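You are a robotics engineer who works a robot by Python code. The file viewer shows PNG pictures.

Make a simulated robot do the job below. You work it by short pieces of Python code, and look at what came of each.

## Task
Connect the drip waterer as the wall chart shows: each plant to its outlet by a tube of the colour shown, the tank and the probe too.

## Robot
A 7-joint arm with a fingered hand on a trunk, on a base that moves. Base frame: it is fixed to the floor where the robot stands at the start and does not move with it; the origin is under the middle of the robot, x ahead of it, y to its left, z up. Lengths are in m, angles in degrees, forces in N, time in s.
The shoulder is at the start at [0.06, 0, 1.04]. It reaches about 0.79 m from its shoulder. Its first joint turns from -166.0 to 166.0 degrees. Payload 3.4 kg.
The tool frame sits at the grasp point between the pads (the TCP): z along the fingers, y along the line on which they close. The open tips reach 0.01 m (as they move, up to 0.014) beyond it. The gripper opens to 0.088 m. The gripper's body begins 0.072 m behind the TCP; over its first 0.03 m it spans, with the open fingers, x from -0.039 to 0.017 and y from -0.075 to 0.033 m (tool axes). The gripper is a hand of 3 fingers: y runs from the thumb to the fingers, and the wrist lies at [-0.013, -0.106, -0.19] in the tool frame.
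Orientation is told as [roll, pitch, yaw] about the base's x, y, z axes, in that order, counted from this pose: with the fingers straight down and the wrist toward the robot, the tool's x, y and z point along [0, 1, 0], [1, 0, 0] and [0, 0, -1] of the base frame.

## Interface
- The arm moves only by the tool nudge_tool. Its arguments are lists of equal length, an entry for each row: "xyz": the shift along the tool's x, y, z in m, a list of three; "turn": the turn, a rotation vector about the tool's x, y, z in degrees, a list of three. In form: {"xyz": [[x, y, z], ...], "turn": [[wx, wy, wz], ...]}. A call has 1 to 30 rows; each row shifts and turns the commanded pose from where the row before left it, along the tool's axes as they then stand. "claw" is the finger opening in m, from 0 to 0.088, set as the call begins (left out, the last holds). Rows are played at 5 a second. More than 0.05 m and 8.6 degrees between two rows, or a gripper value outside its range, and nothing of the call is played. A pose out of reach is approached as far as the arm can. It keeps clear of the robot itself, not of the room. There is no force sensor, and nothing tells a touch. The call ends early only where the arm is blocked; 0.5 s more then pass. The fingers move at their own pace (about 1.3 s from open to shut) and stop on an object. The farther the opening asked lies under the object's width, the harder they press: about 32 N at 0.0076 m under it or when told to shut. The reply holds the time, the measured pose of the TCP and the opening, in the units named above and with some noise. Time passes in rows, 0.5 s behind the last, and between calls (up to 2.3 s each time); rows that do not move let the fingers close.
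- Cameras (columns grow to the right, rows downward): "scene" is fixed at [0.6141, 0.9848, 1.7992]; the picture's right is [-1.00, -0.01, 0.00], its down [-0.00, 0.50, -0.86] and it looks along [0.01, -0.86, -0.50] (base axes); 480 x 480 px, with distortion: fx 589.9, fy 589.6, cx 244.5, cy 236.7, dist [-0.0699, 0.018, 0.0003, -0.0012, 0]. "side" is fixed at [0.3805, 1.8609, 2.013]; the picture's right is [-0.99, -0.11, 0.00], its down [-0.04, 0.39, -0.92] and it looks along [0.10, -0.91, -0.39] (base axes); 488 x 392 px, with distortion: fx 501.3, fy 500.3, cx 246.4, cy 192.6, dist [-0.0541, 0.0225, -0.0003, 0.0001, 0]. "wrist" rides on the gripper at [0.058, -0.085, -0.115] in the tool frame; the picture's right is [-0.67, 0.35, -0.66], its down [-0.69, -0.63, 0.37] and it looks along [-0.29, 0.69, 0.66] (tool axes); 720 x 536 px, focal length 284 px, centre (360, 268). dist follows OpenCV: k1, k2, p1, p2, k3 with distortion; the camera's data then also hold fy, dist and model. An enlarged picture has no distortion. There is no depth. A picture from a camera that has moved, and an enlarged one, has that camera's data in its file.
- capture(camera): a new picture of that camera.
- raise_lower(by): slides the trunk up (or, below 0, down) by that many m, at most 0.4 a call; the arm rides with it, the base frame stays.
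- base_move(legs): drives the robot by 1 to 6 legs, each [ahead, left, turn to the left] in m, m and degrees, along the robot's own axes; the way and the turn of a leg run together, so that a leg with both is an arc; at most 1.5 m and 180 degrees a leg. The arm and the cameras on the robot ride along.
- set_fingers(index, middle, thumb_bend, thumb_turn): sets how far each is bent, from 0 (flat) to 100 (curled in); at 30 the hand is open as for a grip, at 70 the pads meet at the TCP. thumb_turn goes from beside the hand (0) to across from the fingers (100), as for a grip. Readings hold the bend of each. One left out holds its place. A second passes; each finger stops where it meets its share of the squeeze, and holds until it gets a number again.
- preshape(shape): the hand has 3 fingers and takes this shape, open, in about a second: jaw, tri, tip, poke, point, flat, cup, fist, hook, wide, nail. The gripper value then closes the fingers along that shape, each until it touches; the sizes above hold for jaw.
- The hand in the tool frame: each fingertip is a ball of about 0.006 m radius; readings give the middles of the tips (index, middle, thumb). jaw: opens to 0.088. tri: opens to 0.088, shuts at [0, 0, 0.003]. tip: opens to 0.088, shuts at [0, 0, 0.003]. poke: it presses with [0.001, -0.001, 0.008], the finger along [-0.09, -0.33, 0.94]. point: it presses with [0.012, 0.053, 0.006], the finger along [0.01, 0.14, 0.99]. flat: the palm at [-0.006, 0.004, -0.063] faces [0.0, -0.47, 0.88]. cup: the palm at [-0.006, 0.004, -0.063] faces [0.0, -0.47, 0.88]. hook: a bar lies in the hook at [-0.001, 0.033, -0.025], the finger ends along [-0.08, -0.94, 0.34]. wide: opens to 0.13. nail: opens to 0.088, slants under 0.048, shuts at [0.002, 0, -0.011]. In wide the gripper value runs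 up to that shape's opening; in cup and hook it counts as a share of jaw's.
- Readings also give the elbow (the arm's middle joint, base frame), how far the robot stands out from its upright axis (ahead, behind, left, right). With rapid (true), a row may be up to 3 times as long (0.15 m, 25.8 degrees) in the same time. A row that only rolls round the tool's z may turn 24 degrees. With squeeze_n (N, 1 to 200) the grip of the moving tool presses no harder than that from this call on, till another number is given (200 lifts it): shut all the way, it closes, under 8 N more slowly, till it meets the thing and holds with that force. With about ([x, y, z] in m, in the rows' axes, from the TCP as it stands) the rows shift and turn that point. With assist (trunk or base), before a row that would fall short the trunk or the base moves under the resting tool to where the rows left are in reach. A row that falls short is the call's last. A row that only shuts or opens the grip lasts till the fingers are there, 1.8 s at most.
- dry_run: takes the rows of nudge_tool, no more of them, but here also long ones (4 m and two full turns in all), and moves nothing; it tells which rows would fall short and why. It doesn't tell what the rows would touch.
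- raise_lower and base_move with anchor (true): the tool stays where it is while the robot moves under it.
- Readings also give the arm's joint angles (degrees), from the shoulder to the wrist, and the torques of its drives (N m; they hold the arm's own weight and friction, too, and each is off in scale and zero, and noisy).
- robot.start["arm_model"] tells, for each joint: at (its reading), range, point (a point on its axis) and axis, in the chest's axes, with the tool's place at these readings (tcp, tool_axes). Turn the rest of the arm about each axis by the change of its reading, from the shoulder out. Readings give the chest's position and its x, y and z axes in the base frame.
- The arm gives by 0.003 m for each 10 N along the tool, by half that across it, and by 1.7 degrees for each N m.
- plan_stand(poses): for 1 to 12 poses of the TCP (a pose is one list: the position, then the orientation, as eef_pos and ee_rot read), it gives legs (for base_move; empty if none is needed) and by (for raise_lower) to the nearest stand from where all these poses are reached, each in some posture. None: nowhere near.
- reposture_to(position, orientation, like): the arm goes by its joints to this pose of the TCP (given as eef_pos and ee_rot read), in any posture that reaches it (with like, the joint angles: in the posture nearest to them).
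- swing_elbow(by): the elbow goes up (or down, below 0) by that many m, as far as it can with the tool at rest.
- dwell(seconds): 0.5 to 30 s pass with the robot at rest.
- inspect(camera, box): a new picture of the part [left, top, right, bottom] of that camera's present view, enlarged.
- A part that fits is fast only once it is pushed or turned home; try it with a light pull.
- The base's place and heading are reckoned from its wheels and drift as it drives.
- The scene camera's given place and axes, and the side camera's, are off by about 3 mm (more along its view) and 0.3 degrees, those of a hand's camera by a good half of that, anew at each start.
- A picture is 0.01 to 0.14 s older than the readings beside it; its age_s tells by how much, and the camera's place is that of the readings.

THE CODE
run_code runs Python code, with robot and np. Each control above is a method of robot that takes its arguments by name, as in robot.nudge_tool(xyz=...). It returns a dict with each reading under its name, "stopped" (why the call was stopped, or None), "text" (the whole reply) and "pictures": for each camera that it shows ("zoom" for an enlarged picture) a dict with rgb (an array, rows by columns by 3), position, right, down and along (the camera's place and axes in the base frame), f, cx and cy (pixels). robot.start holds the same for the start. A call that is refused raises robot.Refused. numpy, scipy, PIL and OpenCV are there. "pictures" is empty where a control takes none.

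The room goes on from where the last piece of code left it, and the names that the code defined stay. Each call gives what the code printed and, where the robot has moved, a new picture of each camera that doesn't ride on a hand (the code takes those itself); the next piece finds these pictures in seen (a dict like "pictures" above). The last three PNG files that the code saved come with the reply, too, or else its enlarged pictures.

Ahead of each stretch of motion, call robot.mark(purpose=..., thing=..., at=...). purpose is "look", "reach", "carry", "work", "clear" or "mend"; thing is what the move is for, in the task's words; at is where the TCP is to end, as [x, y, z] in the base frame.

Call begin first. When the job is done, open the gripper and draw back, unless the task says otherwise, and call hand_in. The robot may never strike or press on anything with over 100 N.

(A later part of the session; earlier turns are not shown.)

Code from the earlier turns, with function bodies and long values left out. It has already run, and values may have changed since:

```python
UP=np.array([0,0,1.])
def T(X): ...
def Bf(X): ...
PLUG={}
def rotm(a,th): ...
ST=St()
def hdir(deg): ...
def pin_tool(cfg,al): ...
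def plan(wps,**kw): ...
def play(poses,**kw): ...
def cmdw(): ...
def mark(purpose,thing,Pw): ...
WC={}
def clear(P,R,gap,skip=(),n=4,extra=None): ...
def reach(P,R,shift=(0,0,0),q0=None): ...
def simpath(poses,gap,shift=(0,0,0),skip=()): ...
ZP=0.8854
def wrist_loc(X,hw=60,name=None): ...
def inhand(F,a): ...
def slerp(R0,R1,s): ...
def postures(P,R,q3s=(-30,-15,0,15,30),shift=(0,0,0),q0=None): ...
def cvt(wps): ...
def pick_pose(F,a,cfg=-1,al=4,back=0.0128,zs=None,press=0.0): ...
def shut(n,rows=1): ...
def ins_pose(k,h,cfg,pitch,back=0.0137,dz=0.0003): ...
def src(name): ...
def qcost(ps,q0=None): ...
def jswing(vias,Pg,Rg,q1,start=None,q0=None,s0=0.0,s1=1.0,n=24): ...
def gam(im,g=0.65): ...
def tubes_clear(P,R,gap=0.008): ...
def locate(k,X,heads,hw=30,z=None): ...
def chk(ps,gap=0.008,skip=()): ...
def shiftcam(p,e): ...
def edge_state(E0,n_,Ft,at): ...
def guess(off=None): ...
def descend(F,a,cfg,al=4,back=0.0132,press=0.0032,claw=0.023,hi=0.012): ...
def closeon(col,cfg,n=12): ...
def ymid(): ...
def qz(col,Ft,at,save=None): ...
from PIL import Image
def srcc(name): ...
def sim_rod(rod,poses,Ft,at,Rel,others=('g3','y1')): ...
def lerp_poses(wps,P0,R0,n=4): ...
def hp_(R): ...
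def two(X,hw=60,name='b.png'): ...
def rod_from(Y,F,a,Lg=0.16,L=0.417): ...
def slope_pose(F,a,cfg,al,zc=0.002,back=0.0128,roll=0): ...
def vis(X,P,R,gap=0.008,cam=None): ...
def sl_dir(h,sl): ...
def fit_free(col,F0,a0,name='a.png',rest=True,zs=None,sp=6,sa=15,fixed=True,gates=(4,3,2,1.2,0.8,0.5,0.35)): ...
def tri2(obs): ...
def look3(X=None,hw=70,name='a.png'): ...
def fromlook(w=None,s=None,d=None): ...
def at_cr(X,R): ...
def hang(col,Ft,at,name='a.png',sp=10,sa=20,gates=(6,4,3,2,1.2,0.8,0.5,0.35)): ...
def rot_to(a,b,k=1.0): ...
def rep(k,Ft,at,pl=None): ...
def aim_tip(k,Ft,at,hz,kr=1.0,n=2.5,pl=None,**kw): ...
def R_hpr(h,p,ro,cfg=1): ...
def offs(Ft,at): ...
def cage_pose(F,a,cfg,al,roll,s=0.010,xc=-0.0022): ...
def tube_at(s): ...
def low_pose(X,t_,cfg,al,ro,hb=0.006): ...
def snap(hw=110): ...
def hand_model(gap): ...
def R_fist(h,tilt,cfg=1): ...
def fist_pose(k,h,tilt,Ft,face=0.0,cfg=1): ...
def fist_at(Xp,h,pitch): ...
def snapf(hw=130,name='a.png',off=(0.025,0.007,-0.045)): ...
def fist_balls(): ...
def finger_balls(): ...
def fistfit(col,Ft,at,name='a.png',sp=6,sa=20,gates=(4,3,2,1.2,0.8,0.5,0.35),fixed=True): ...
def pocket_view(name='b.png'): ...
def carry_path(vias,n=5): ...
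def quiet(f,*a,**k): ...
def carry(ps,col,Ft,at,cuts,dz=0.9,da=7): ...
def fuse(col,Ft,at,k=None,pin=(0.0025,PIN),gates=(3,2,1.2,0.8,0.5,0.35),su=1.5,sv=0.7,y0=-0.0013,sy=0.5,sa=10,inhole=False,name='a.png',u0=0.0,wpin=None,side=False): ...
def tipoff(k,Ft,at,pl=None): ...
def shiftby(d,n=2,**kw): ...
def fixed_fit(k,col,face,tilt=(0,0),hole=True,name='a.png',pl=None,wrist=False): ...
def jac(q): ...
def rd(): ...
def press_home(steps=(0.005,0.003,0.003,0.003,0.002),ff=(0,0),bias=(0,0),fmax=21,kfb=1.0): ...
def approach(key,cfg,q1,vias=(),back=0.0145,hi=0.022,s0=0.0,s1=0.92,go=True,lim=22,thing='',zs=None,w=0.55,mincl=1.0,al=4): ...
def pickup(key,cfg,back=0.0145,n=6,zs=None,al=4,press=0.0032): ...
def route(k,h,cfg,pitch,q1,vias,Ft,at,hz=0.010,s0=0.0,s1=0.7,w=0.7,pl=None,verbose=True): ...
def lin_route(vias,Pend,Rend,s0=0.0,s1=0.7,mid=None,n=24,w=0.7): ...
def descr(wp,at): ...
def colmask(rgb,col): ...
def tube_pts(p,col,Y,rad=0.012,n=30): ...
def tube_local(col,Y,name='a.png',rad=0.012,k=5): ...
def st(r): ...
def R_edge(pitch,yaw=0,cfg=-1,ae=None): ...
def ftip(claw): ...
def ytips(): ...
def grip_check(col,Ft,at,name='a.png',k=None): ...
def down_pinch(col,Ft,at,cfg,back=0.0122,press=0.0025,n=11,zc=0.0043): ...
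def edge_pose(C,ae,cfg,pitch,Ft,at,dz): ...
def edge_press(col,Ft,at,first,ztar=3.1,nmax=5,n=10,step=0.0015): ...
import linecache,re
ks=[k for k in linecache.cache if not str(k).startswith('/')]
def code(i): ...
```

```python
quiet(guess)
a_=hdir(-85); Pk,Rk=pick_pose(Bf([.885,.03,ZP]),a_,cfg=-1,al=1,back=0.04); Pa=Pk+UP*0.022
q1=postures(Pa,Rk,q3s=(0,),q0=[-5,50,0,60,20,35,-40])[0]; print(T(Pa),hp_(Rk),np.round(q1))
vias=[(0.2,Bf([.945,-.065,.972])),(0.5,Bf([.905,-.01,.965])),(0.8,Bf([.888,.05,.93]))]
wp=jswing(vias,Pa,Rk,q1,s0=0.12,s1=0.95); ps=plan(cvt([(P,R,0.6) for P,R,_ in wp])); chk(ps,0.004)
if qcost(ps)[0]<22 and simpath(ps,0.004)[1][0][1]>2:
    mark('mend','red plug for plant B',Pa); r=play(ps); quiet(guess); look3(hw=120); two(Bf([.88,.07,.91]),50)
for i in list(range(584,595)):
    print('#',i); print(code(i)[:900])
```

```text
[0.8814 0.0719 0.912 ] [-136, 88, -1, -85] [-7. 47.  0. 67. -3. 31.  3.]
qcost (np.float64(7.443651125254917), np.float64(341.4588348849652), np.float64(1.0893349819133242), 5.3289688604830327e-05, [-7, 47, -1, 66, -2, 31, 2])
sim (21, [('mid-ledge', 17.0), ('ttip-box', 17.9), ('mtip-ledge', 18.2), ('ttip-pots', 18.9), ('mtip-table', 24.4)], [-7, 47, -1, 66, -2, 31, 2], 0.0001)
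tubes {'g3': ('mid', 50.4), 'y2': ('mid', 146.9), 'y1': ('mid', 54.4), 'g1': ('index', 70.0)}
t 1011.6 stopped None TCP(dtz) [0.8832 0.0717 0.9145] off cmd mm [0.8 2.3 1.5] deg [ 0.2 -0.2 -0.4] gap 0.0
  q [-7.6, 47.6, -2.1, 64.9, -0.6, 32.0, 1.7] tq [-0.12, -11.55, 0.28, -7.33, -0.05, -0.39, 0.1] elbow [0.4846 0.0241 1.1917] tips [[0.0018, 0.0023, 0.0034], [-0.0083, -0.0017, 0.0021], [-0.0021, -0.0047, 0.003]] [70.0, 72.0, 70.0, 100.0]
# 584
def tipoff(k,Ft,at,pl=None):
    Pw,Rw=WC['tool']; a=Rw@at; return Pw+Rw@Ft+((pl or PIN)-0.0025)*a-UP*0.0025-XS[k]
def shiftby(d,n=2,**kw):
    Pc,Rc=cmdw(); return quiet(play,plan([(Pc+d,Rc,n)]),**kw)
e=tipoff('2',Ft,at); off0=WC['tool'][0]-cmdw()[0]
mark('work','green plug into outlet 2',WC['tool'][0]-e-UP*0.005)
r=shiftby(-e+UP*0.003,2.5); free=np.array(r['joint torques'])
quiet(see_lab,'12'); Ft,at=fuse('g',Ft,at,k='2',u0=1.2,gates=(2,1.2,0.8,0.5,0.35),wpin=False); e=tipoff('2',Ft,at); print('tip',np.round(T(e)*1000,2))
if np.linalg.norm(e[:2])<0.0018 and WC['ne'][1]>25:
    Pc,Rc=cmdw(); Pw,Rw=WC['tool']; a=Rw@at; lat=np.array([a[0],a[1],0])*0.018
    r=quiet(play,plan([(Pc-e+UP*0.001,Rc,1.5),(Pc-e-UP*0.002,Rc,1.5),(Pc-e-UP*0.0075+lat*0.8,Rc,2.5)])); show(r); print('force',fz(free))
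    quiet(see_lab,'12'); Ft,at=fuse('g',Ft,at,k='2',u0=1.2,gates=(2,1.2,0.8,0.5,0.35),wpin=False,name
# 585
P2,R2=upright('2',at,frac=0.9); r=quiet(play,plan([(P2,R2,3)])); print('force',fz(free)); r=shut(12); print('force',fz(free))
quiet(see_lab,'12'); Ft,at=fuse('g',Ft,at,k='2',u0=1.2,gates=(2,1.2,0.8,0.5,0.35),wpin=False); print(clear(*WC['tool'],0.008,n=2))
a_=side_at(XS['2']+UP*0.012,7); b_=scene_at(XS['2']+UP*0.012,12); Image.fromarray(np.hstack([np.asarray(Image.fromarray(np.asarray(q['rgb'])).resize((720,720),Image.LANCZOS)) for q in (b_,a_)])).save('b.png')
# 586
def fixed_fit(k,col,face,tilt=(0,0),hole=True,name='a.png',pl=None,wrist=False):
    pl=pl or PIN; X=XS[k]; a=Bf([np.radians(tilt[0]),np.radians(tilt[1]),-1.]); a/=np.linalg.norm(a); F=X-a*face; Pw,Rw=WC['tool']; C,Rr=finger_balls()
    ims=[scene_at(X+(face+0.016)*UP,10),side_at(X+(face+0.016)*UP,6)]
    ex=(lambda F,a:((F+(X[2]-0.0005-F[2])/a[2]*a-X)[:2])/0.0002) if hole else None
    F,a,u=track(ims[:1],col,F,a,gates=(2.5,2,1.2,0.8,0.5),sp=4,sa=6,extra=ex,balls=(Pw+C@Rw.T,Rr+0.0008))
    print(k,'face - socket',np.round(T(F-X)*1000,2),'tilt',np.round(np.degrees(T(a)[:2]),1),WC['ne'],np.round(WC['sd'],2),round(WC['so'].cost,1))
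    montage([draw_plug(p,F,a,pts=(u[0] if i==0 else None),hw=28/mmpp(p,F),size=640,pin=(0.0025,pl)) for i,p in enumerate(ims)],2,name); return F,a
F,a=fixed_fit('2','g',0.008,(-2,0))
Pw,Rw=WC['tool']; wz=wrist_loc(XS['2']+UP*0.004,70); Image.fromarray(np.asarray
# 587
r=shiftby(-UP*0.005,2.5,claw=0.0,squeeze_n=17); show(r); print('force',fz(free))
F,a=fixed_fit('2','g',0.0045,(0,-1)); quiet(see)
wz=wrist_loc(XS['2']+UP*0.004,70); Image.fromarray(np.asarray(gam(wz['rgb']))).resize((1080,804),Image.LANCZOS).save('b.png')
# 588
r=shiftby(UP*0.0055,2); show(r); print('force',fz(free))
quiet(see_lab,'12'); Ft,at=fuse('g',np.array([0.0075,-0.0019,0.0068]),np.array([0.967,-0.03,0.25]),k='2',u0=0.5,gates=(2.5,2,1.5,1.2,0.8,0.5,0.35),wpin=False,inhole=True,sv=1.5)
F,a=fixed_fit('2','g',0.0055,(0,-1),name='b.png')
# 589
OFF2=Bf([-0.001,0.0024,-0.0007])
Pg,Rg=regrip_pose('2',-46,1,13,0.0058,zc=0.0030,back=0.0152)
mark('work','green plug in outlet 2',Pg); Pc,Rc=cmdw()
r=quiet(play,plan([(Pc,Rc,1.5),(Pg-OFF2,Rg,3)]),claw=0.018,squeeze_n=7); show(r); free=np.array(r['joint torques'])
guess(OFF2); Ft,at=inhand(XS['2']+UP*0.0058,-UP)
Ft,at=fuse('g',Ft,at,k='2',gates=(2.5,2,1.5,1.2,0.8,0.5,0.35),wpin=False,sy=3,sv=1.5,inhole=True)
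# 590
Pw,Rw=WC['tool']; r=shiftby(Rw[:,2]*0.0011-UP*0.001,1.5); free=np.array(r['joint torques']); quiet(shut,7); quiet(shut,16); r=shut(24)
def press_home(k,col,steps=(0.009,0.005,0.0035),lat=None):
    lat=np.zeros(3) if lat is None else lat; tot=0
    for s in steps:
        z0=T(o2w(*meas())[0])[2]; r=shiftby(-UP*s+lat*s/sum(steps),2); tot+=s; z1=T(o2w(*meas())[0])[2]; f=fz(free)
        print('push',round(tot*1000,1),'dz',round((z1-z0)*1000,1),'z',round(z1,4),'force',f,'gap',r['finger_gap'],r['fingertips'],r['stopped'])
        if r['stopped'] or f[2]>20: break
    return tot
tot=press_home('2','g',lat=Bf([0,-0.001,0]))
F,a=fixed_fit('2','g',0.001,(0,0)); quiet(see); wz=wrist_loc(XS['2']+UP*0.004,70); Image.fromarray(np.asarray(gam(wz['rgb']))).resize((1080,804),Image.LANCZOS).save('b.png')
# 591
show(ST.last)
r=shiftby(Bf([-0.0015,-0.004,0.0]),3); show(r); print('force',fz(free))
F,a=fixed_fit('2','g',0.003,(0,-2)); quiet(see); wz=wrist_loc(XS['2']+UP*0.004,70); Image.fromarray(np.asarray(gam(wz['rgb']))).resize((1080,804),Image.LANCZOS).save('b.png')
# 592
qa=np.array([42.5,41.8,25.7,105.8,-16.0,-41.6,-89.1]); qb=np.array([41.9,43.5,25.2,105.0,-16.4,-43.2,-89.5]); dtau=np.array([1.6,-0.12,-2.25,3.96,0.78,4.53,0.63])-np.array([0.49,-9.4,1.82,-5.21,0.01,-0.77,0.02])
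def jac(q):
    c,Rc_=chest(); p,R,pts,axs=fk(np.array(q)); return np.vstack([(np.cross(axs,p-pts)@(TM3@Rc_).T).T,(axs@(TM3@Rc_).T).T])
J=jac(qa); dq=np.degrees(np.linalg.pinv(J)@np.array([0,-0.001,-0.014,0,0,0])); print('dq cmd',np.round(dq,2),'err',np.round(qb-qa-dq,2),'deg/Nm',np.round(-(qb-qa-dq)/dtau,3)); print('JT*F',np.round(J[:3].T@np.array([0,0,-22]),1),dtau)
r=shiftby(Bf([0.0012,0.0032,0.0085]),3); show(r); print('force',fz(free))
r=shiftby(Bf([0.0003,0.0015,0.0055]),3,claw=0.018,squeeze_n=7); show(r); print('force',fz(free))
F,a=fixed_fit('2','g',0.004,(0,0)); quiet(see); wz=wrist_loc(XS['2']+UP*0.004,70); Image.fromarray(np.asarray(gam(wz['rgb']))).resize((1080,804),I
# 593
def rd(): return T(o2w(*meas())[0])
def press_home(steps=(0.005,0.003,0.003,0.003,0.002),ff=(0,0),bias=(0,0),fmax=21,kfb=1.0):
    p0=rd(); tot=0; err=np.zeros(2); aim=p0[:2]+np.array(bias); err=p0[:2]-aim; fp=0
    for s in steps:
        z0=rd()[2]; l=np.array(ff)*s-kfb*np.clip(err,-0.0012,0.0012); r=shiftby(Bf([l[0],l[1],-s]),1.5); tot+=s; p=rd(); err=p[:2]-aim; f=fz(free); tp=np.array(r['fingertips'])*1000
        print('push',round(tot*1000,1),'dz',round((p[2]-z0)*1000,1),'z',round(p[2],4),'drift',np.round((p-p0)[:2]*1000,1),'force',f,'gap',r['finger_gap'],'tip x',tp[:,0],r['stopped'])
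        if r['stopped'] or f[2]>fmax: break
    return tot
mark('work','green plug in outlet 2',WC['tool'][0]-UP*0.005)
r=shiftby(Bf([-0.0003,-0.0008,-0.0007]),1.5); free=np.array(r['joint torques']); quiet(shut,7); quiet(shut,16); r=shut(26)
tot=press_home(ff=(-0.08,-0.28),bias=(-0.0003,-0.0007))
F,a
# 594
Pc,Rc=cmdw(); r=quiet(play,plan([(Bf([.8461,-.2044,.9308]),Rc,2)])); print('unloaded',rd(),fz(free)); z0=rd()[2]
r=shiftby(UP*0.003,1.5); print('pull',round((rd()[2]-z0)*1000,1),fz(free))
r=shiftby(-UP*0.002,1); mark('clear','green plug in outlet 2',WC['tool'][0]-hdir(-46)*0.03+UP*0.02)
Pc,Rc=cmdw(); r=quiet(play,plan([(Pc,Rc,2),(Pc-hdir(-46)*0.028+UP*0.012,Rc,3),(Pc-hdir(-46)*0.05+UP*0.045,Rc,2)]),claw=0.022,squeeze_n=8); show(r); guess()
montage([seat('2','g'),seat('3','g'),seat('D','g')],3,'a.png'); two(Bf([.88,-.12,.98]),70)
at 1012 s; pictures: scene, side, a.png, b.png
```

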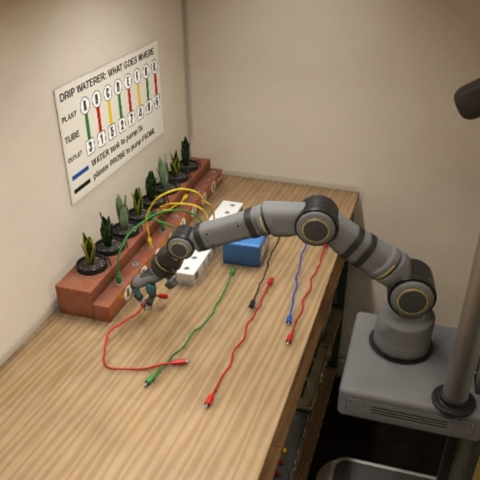

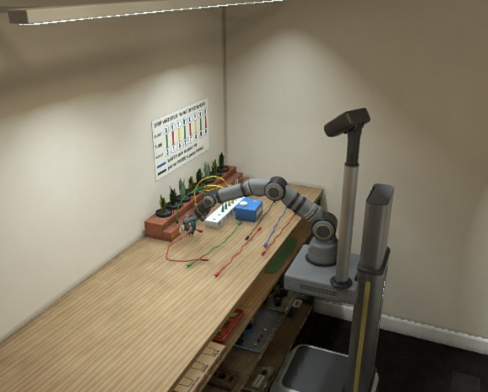

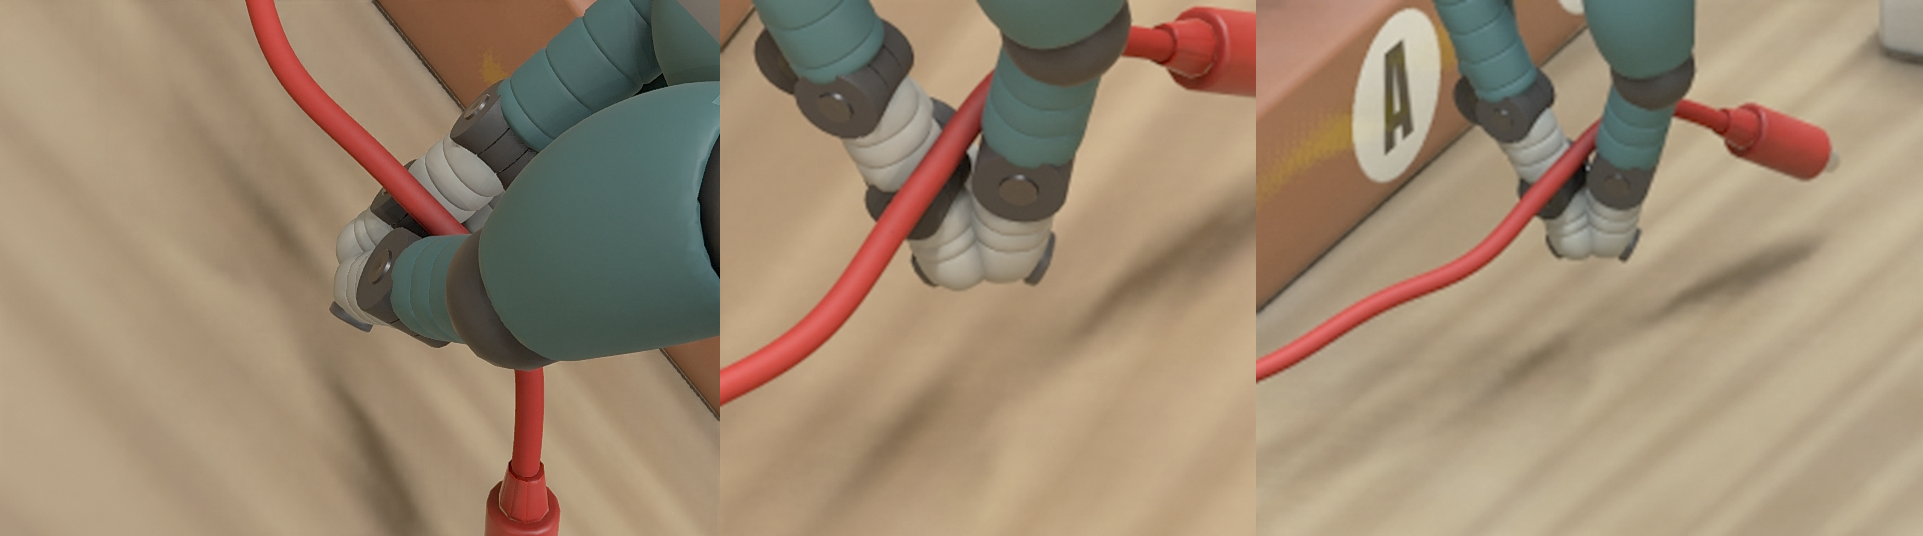

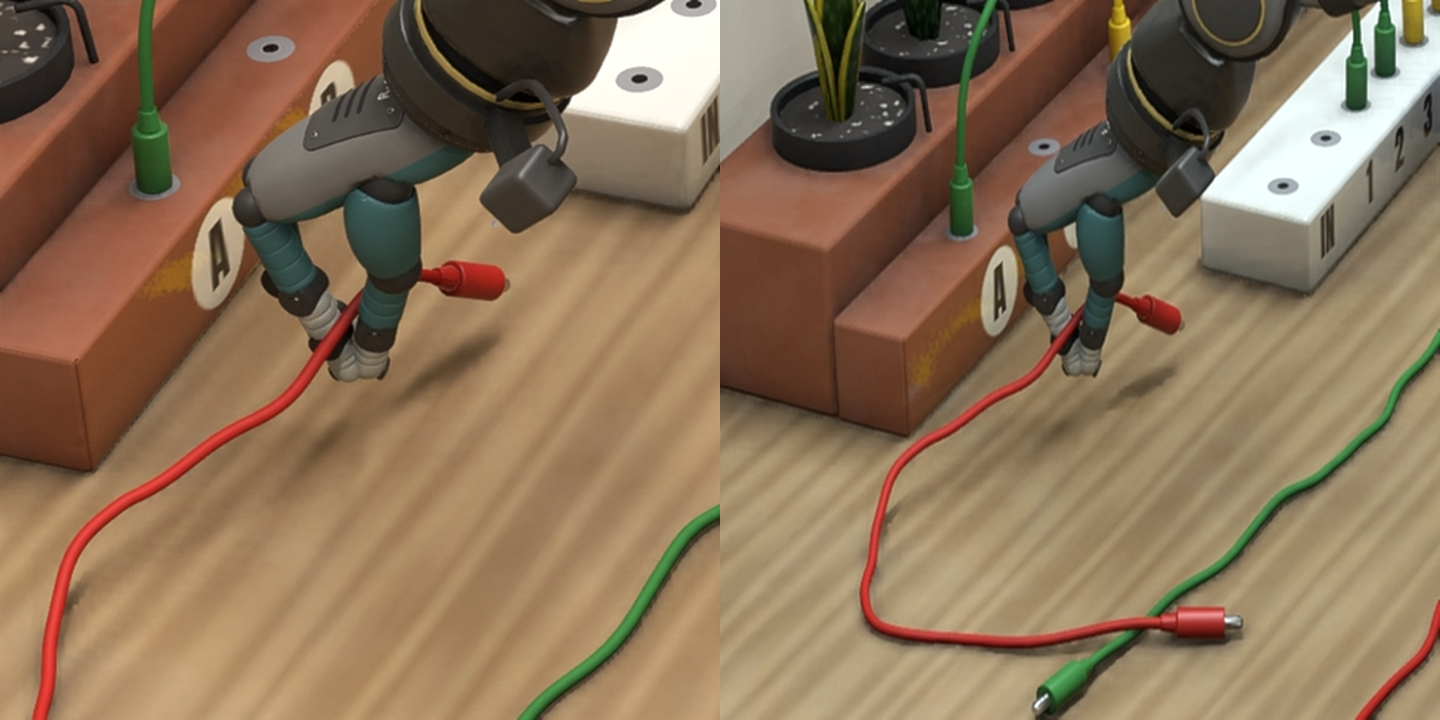

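```python
print(src('R_edge')); print(src('flat_pose')); print(src('finger_balls')); print(src('hand_model'))
Pc,Rc=cmdw(); mark('mend','red plug for plant B',Bf([.885,.07,.892]))
r=quiet(play,plan([(Pc+Bf([0.008,0.008,-0.021]),Rc,3)]))
Pc,Rc=cmdw(); r=quiet(play,plan([(Pc,Rc,3),(Pc+UP*0.018,Rc,2),(Pc+Bf([-0.012,-0.025,0.03]),Rc,2.5)]),claw=0.026,squeeze_n=20); quiet(guess)
im=locate('r1b',Bf([.86,.03,ZP]),[-150,-130,-110,-90,-70]); F,a=fit_free('r',*PLUG['r1b']); PLUG['r1b']=(F,a); two(Bf([.87,.07,.90]),45)
```

```text
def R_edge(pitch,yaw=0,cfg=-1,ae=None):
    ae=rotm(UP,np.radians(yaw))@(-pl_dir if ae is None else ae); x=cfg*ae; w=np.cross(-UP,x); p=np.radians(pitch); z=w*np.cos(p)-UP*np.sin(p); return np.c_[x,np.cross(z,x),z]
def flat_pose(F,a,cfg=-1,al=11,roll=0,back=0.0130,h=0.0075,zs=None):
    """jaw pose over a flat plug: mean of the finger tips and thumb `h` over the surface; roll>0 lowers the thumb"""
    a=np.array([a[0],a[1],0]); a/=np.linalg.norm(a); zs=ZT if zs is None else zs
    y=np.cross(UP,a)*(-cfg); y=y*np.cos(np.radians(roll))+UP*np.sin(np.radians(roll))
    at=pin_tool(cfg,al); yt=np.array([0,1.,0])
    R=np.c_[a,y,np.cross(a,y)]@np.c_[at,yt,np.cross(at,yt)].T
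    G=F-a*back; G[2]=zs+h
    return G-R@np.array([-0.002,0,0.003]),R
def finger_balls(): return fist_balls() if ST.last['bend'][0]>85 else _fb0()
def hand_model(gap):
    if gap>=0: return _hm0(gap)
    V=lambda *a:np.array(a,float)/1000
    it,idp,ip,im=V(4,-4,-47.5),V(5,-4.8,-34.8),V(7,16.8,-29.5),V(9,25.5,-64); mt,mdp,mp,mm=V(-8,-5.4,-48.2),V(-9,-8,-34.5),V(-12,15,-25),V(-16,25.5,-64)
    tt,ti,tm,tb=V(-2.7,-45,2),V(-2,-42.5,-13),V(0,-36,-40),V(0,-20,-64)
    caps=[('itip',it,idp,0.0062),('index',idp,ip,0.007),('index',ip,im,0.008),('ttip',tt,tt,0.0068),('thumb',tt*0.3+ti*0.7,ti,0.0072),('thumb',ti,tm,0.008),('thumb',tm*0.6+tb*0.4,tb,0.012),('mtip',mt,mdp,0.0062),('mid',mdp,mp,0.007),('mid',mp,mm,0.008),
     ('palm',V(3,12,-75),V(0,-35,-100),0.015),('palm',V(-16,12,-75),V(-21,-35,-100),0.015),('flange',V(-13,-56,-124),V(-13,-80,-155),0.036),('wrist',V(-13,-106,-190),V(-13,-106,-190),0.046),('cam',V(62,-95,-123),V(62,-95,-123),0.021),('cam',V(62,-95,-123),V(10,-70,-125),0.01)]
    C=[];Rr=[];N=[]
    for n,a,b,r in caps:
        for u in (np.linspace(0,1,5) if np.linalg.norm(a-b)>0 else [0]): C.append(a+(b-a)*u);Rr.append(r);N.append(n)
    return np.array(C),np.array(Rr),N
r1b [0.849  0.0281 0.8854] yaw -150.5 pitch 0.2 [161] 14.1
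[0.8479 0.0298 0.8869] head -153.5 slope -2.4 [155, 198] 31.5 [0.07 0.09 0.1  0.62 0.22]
at 1017 s; pictures: scene, side, a.png, b.png
```

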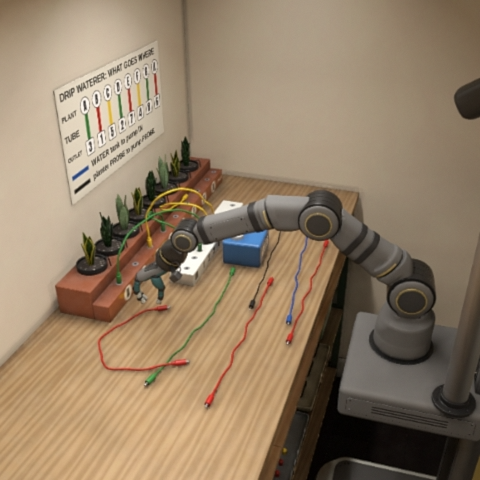

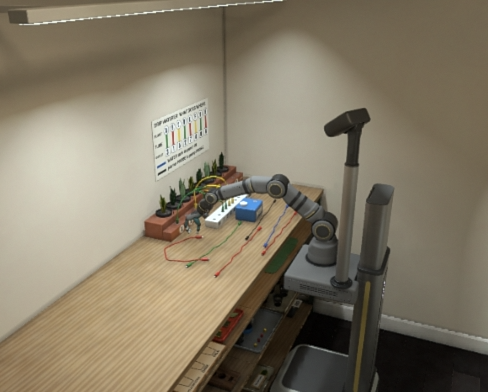

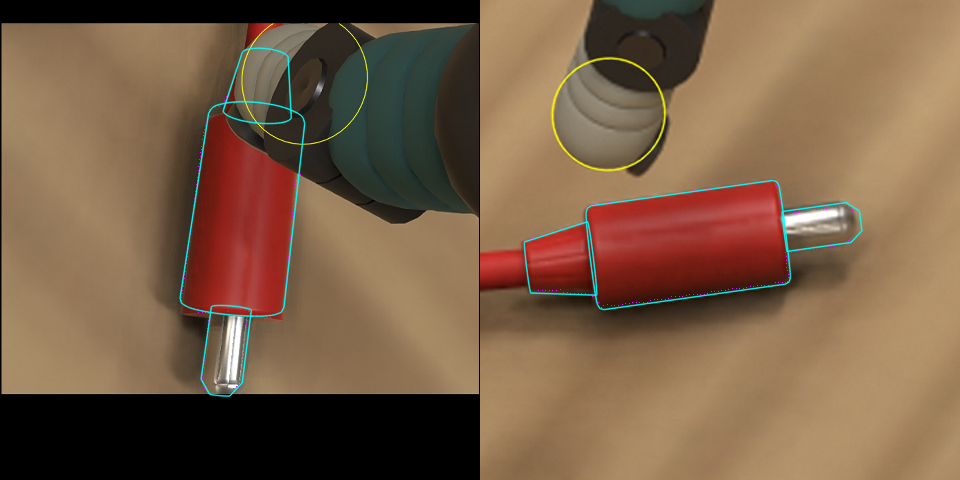

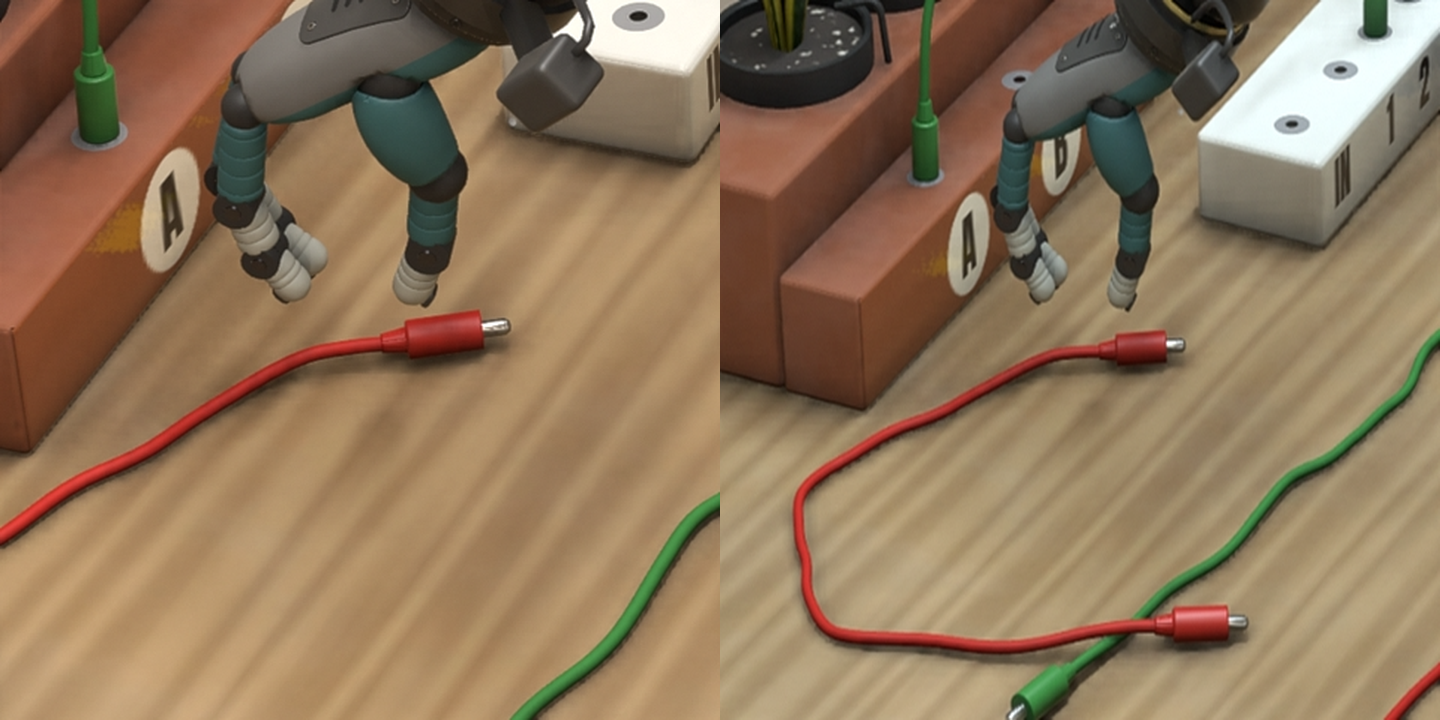

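```python
F,a=PLUG['r1b']; F=F.copy(); F[2]=ZP; a=hdir(-151.5); Pk,Rk=pick_pose(F,a,cfg=-1,al=1,back=0.0138); Pa=Pk+UP*0.02
mark('reach','red plug for plant B',Pk); Pw,Rw=WC['tool']
ps=plan(cvt([(Pa+UP*0.006,slerp(Rw,Rk,0.8),5),(Pa,Rk,2.5)])); chk(ps,0.023); r=quiet(play,ps,claw=0.023); quiet(guess)
F,a=fit_free('r',F,a,name='c.png'); Ft,at=inhand(F,a); print(np.round(Ft*1000,1),np.round(at,2))
def down(col,Ft,at,cfg,back=0.0122,press=0.0025,zc=0.0043):
    Pw,Rw=WC['tool']; M=Ft-back*at; dz=(M[2]-zc); e=Rw@np.array([M[0]+0.002,M[1]+0.0008,0])+Rw[:,2]*dz; Pc,Rc=cmdw()
    yaw=np.arctan2(at[1]*cfg,abs(at[0])); R2=rotm(Rw[:,2],yaw)@Rc if abs(yaw)>0.03 else Rc
    r=quiet(play,plan([(Pc+e+UP*0.008,R2,2),(Pc+e-UP*press,R2,2.5)])); print('down',rd(),np.round((rd()-T(cmdw()[0]))*1000,1),r['stopped'])
if WC['ne'][0]>60:
    down('r',Ft,at,-1,back=0.0135); Ft,at=np.array([-0.0155,-0.001,0.005]),pin_tool(-1,2); ims=[]
    for n in (7,12,18,24):
        quiet(shut,n); Ft,at,z,al_=grip_check('r',Ft,at); print('   ',n,rd(),ST.last['bend'],np.array(ST.last['fingertips'])[:,0]*1000); ims.append(np.asarray(Image.fromarray(np.asarray(gam(wrist_loc(WC['tool'][0],70)['rgb']))).resize((600,447))))
    Image.fromarray(np.vstack([np.hstack(ims[:2]),np.hstack(ims[2:])])).save('b.png')
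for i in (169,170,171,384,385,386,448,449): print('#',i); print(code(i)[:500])
```

```text
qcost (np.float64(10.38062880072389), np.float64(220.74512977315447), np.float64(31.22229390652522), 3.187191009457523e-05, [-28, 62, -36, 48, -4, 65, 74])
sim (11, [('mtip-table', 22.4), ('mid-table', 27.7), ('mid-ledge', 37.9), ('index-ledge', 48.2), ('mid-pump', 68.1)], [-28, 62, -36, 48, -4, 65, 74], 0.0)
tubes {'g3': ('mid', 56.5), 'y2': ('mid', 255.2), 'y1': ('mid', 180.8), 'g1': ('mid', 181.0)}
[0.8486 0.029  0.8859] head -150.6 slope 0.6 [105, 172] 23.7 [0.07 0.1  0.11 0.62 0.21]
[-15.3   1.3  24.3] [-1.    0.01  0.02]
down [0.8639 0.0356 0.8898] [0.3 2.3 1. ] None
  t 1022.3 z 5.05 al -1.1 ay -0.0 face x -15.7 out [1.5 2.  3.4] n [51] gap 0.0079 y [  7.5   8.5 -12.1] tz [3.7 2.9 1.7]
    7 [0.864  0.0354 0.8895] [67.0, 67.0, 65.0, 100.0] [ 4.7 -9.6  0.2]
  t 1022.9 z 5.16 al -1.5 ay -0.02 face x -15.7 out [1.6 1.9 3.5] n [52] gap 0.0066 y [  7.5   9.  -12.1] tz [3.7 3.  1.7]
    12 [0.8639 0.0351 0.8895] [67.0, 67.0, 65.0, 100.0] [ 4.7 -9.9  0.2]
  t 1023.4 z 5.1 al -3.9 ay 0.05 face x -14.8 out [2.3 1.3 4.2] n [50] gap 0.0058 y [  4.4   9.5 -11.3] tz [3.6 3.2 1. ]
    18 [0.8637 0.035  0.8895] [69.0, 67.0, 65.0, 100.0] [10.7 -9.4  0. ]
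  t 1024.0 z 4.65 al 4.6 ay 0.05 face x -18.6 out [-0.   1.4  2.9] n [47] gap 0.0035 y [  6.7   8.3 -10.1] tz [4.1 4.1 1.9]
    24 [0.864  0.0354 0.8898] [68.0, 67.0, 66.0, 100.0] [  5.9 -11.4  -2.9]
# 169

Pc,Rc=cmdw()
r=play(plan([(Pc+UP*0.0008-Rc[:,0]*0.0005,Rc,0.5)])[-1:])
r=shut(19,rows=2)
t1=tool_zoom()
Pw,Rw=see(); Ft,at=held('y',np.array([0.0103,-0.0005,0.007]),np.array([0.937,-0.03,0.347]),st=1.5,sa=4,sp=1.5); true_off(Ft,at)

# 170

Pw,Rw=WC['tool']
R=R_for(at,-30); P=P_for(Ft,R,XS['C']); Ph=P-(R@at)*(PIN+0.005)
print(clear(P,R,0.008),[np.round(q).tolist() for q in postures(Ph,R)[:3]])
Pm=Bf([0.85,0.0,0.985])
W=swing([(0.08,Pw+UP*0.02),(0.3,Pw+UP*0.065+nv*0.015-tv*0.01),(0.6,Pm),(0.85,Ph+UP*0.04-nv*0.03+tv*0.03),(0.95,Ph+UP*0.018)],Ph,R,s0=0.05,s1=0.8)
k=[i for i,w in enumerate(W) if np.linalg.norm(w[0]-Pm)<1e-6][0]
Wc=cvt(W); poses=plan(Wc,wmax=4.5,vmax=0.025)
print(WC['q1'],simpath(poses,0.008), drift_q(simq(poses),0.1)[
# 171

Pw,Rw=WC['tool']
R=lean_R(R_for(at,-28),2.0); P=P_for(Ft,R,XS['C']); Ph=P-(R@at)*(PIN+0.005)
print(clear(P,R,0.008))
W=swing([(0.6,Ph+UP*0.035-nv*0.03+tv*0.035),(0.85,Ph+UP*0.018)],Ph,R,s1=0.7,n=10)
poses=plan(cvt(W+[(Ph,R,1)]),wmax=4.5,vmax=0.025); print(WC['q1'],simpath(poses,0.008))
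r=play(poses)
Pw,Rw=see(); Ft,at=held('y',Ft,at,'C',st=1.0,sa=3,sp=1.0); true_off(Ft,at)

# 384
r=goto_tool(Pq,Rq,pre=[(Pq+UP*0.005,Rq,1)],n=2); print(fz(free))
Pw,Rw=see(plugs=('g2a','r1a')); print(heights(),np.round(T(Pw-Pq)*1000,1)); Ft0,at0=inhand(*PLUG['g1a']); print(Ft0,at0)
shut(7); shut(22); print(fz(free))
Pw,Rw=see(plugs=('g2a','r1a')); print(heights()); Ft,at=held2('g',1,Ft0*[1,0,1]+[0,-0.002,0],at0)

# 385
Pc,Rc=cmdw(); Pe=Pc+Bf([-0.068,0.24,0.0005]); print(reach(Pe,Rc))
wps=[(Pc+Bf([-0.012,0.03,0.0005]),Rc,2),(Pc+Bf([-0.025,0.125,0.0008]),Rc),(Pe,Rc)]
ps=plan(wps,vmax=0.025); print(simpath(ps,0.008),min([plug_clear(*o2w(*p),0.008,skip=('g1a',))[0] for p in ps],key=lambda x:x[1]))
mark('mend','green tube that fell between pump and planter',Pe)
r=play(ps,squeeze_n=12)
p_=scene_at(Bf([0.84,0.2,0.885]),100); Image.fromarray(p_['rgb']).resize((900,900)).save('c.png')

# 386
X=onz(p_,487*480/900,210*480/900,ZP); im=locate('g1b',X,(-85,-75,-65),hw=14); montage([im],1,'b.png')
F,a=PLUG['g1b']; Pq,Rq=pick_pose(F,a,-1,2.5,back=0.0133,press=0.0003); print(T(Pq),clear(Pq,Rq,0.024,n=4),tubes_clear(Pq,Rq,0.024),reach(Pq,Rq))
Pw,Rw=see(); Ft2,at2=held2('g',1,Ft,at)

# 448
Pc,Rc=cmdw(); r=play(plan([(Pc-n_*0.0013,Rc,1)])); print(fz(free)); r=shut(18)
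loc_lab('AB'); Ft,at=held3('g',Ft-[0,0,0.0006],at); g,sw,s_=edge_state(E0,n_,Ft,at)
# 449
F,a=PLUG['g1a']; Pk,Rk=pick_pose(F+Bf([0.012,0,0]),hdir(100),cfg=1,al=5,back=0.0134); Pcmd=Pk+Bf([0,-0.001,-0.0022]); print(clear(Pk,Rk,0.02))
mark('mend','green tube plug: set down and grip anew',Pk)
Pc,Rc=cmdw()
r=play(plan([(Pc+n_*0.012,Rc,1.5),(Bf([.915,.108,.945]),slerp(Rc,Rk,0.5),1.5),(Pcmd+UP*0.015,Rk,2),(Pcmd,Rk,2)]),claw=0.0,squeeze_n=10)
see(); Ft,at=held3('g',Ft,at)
at 1024 s; pictures: scene, side, c.png, a.png, b.png
```

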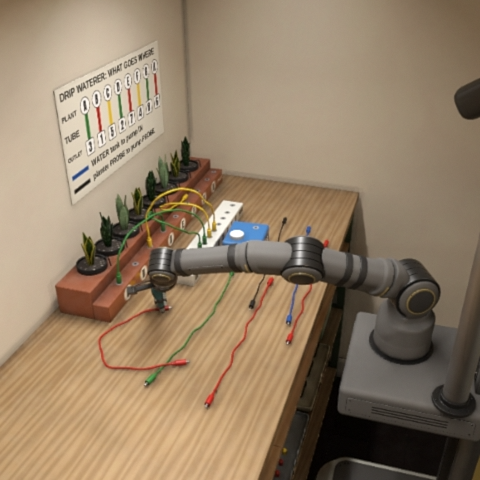

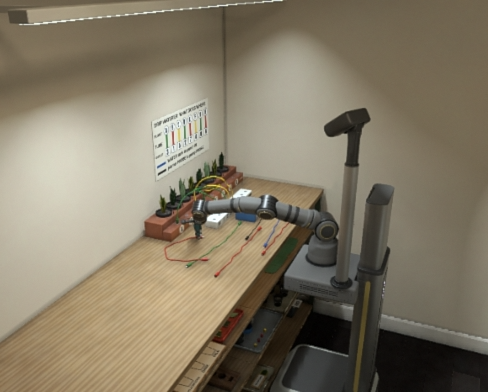

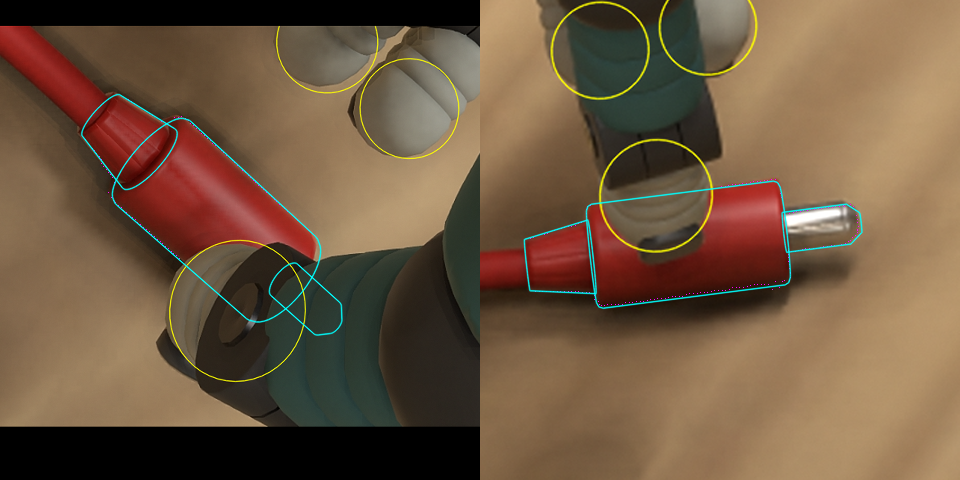

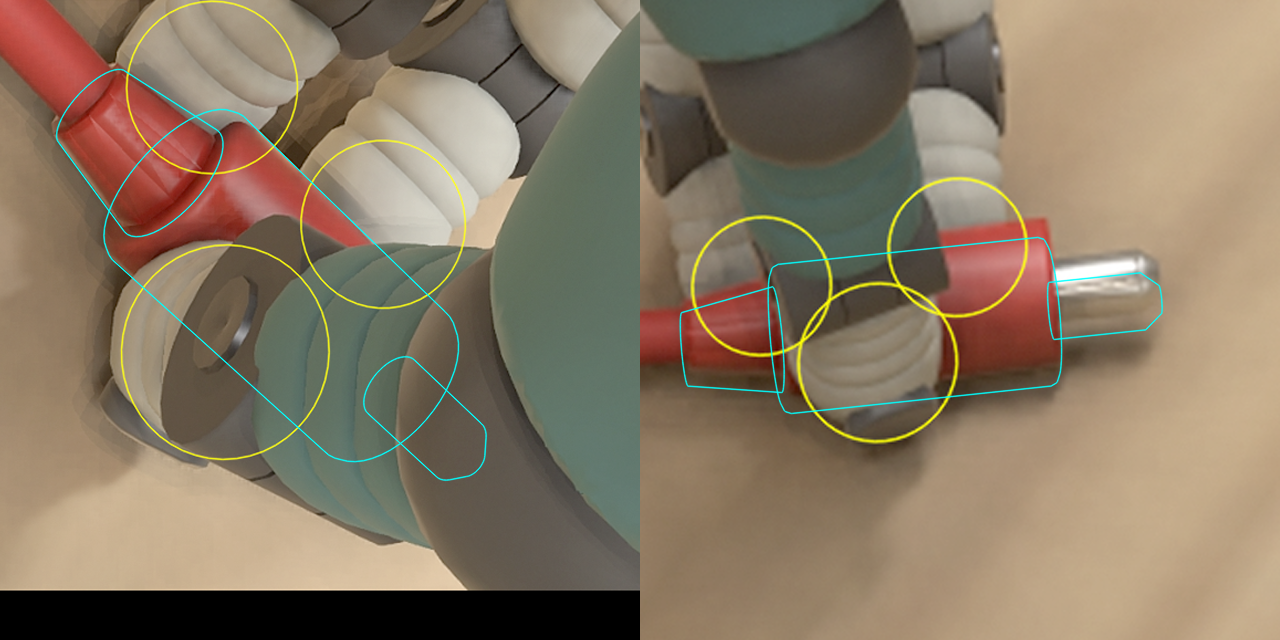

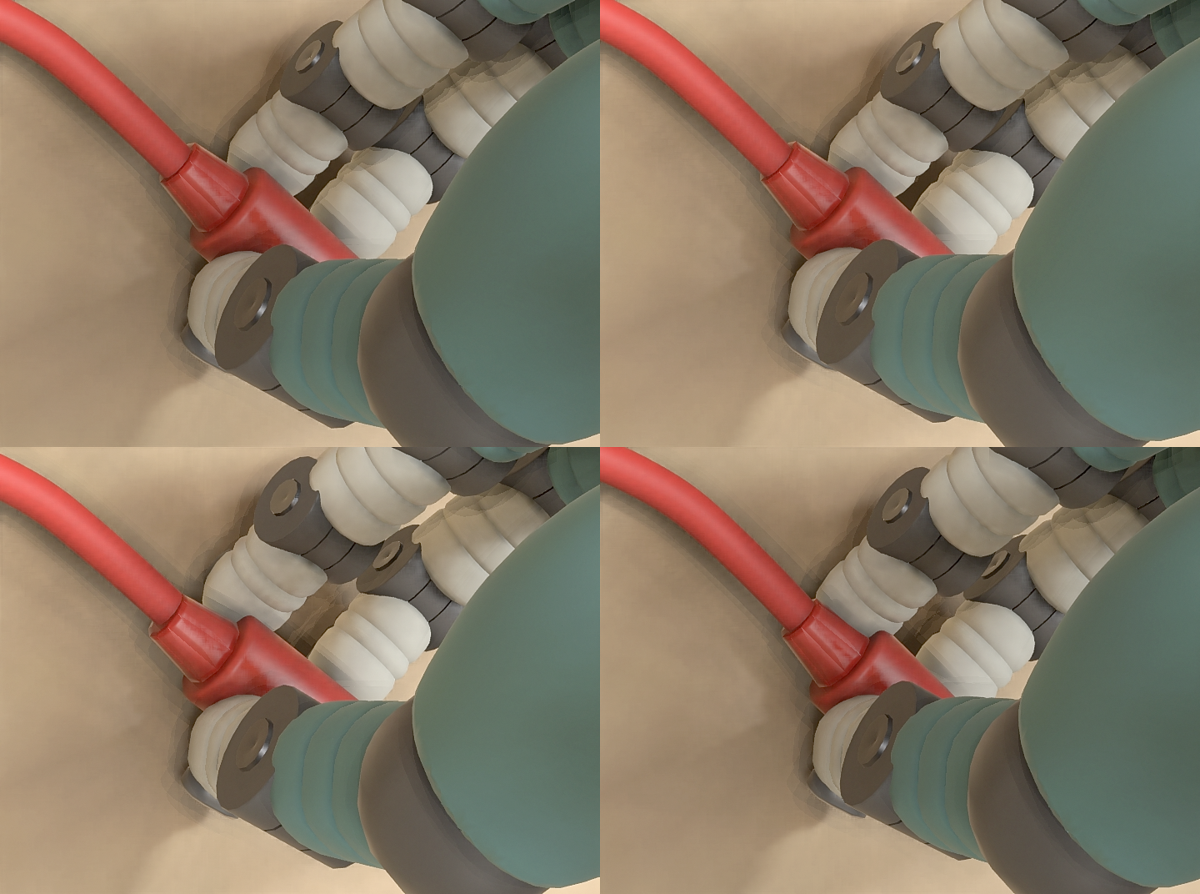

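```python
Pc,Rc=cmdw(); r=quiet(play,plan([(Pc+UP*0.002,Rc,2),(Pc+UP*0.016,Rc,2.5)]),claw=0.023,squeeze_n=8); quiet(guess)
F,a=fit_free('r',F+a*0.003,a,name='c.png'); Ft,at=inhand(F,a); print(np.round(Ft*1000,1),np.round(at,2))
if WC['ne'][0]>60:
    Ft,at,z,al_=down_pinch('r',Ft,at,-1,back=0.0120); print(np.array(ST.last['fingertips'])[:,0]*1000)
for h in (10,20,30,40):
    for p in (4,10):
        P,R=ins_pose('B',h,-1,p); print(h,p,reach(P,R)[0],[np.round(q).astype(int).tolist() for q in postures(P,R,q3s=(0,))[:2]],clear(P,R,0.008,n=3),[(k,n,float(v)) for k,n,v in tubes_clear(P,R,0.008) if v<25])
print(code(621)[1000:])
```

```text
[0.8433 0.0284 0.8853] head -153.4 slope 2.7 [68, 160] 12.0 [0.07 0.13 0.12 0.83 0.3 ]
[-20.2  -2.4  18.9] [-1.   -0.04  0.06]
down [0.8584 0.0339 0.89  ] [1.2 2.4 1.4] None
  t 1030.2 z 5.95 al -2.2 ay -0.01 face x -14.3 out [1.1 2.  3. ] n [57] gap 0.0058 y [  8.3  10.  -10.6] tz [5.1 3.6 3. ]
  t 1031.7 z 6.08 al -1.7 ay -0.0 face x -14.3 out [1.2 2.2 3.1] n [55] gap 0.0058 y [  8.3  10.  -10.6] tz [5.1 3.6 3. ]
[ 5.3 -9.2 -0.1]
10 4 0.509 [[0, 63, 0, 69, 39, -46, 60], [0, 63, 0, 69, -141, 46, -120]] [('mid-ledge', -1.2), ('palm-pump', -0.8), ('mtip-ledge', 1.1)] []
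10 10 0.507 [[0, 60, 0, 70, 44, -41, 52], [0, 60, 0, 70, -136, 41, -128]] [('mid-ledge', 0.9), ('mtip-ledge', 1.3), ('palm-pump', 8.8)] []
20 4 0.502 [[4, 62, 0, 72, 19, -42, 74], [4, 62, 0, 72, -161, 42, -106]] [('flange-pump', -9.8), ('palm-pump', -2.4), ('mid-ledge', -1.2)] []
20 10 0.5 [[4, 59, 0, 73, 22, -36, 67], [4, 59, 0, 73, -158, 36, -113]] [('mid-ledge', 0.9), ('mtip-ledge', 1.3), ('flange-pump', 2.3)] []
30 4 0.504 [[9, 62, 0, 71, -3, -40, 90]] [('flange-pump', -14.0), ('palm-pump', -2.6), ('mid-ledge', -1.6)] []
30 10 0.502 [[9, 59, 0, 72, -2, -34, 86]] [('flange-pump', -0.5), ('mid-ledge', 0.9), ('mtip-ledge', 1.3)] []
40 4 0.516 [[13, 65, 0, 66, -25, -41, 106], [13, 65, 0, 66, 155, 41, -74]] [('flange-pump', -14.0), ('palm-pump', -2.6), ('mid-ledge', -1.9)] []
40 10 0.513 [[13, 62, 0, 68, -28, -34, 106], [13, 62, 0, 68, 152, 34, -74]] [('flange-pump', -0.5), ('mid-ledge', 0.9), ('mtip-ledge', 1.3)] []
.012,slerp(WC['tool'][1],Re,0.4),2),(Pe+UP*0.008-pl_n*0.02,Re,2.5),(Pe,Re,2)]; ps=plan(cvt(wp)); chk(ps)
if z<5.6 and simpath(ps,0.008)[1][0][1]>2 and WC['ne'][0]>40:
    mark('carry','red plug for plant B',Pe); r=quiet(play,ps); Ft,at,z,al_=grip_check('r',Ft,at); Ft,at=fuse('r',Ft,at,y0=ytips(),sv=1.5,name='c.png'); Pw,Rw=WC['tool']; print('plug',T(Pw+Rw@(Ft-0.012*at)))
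at 1032 s; pictures: scene, side, c.png, b.png, a.png
```

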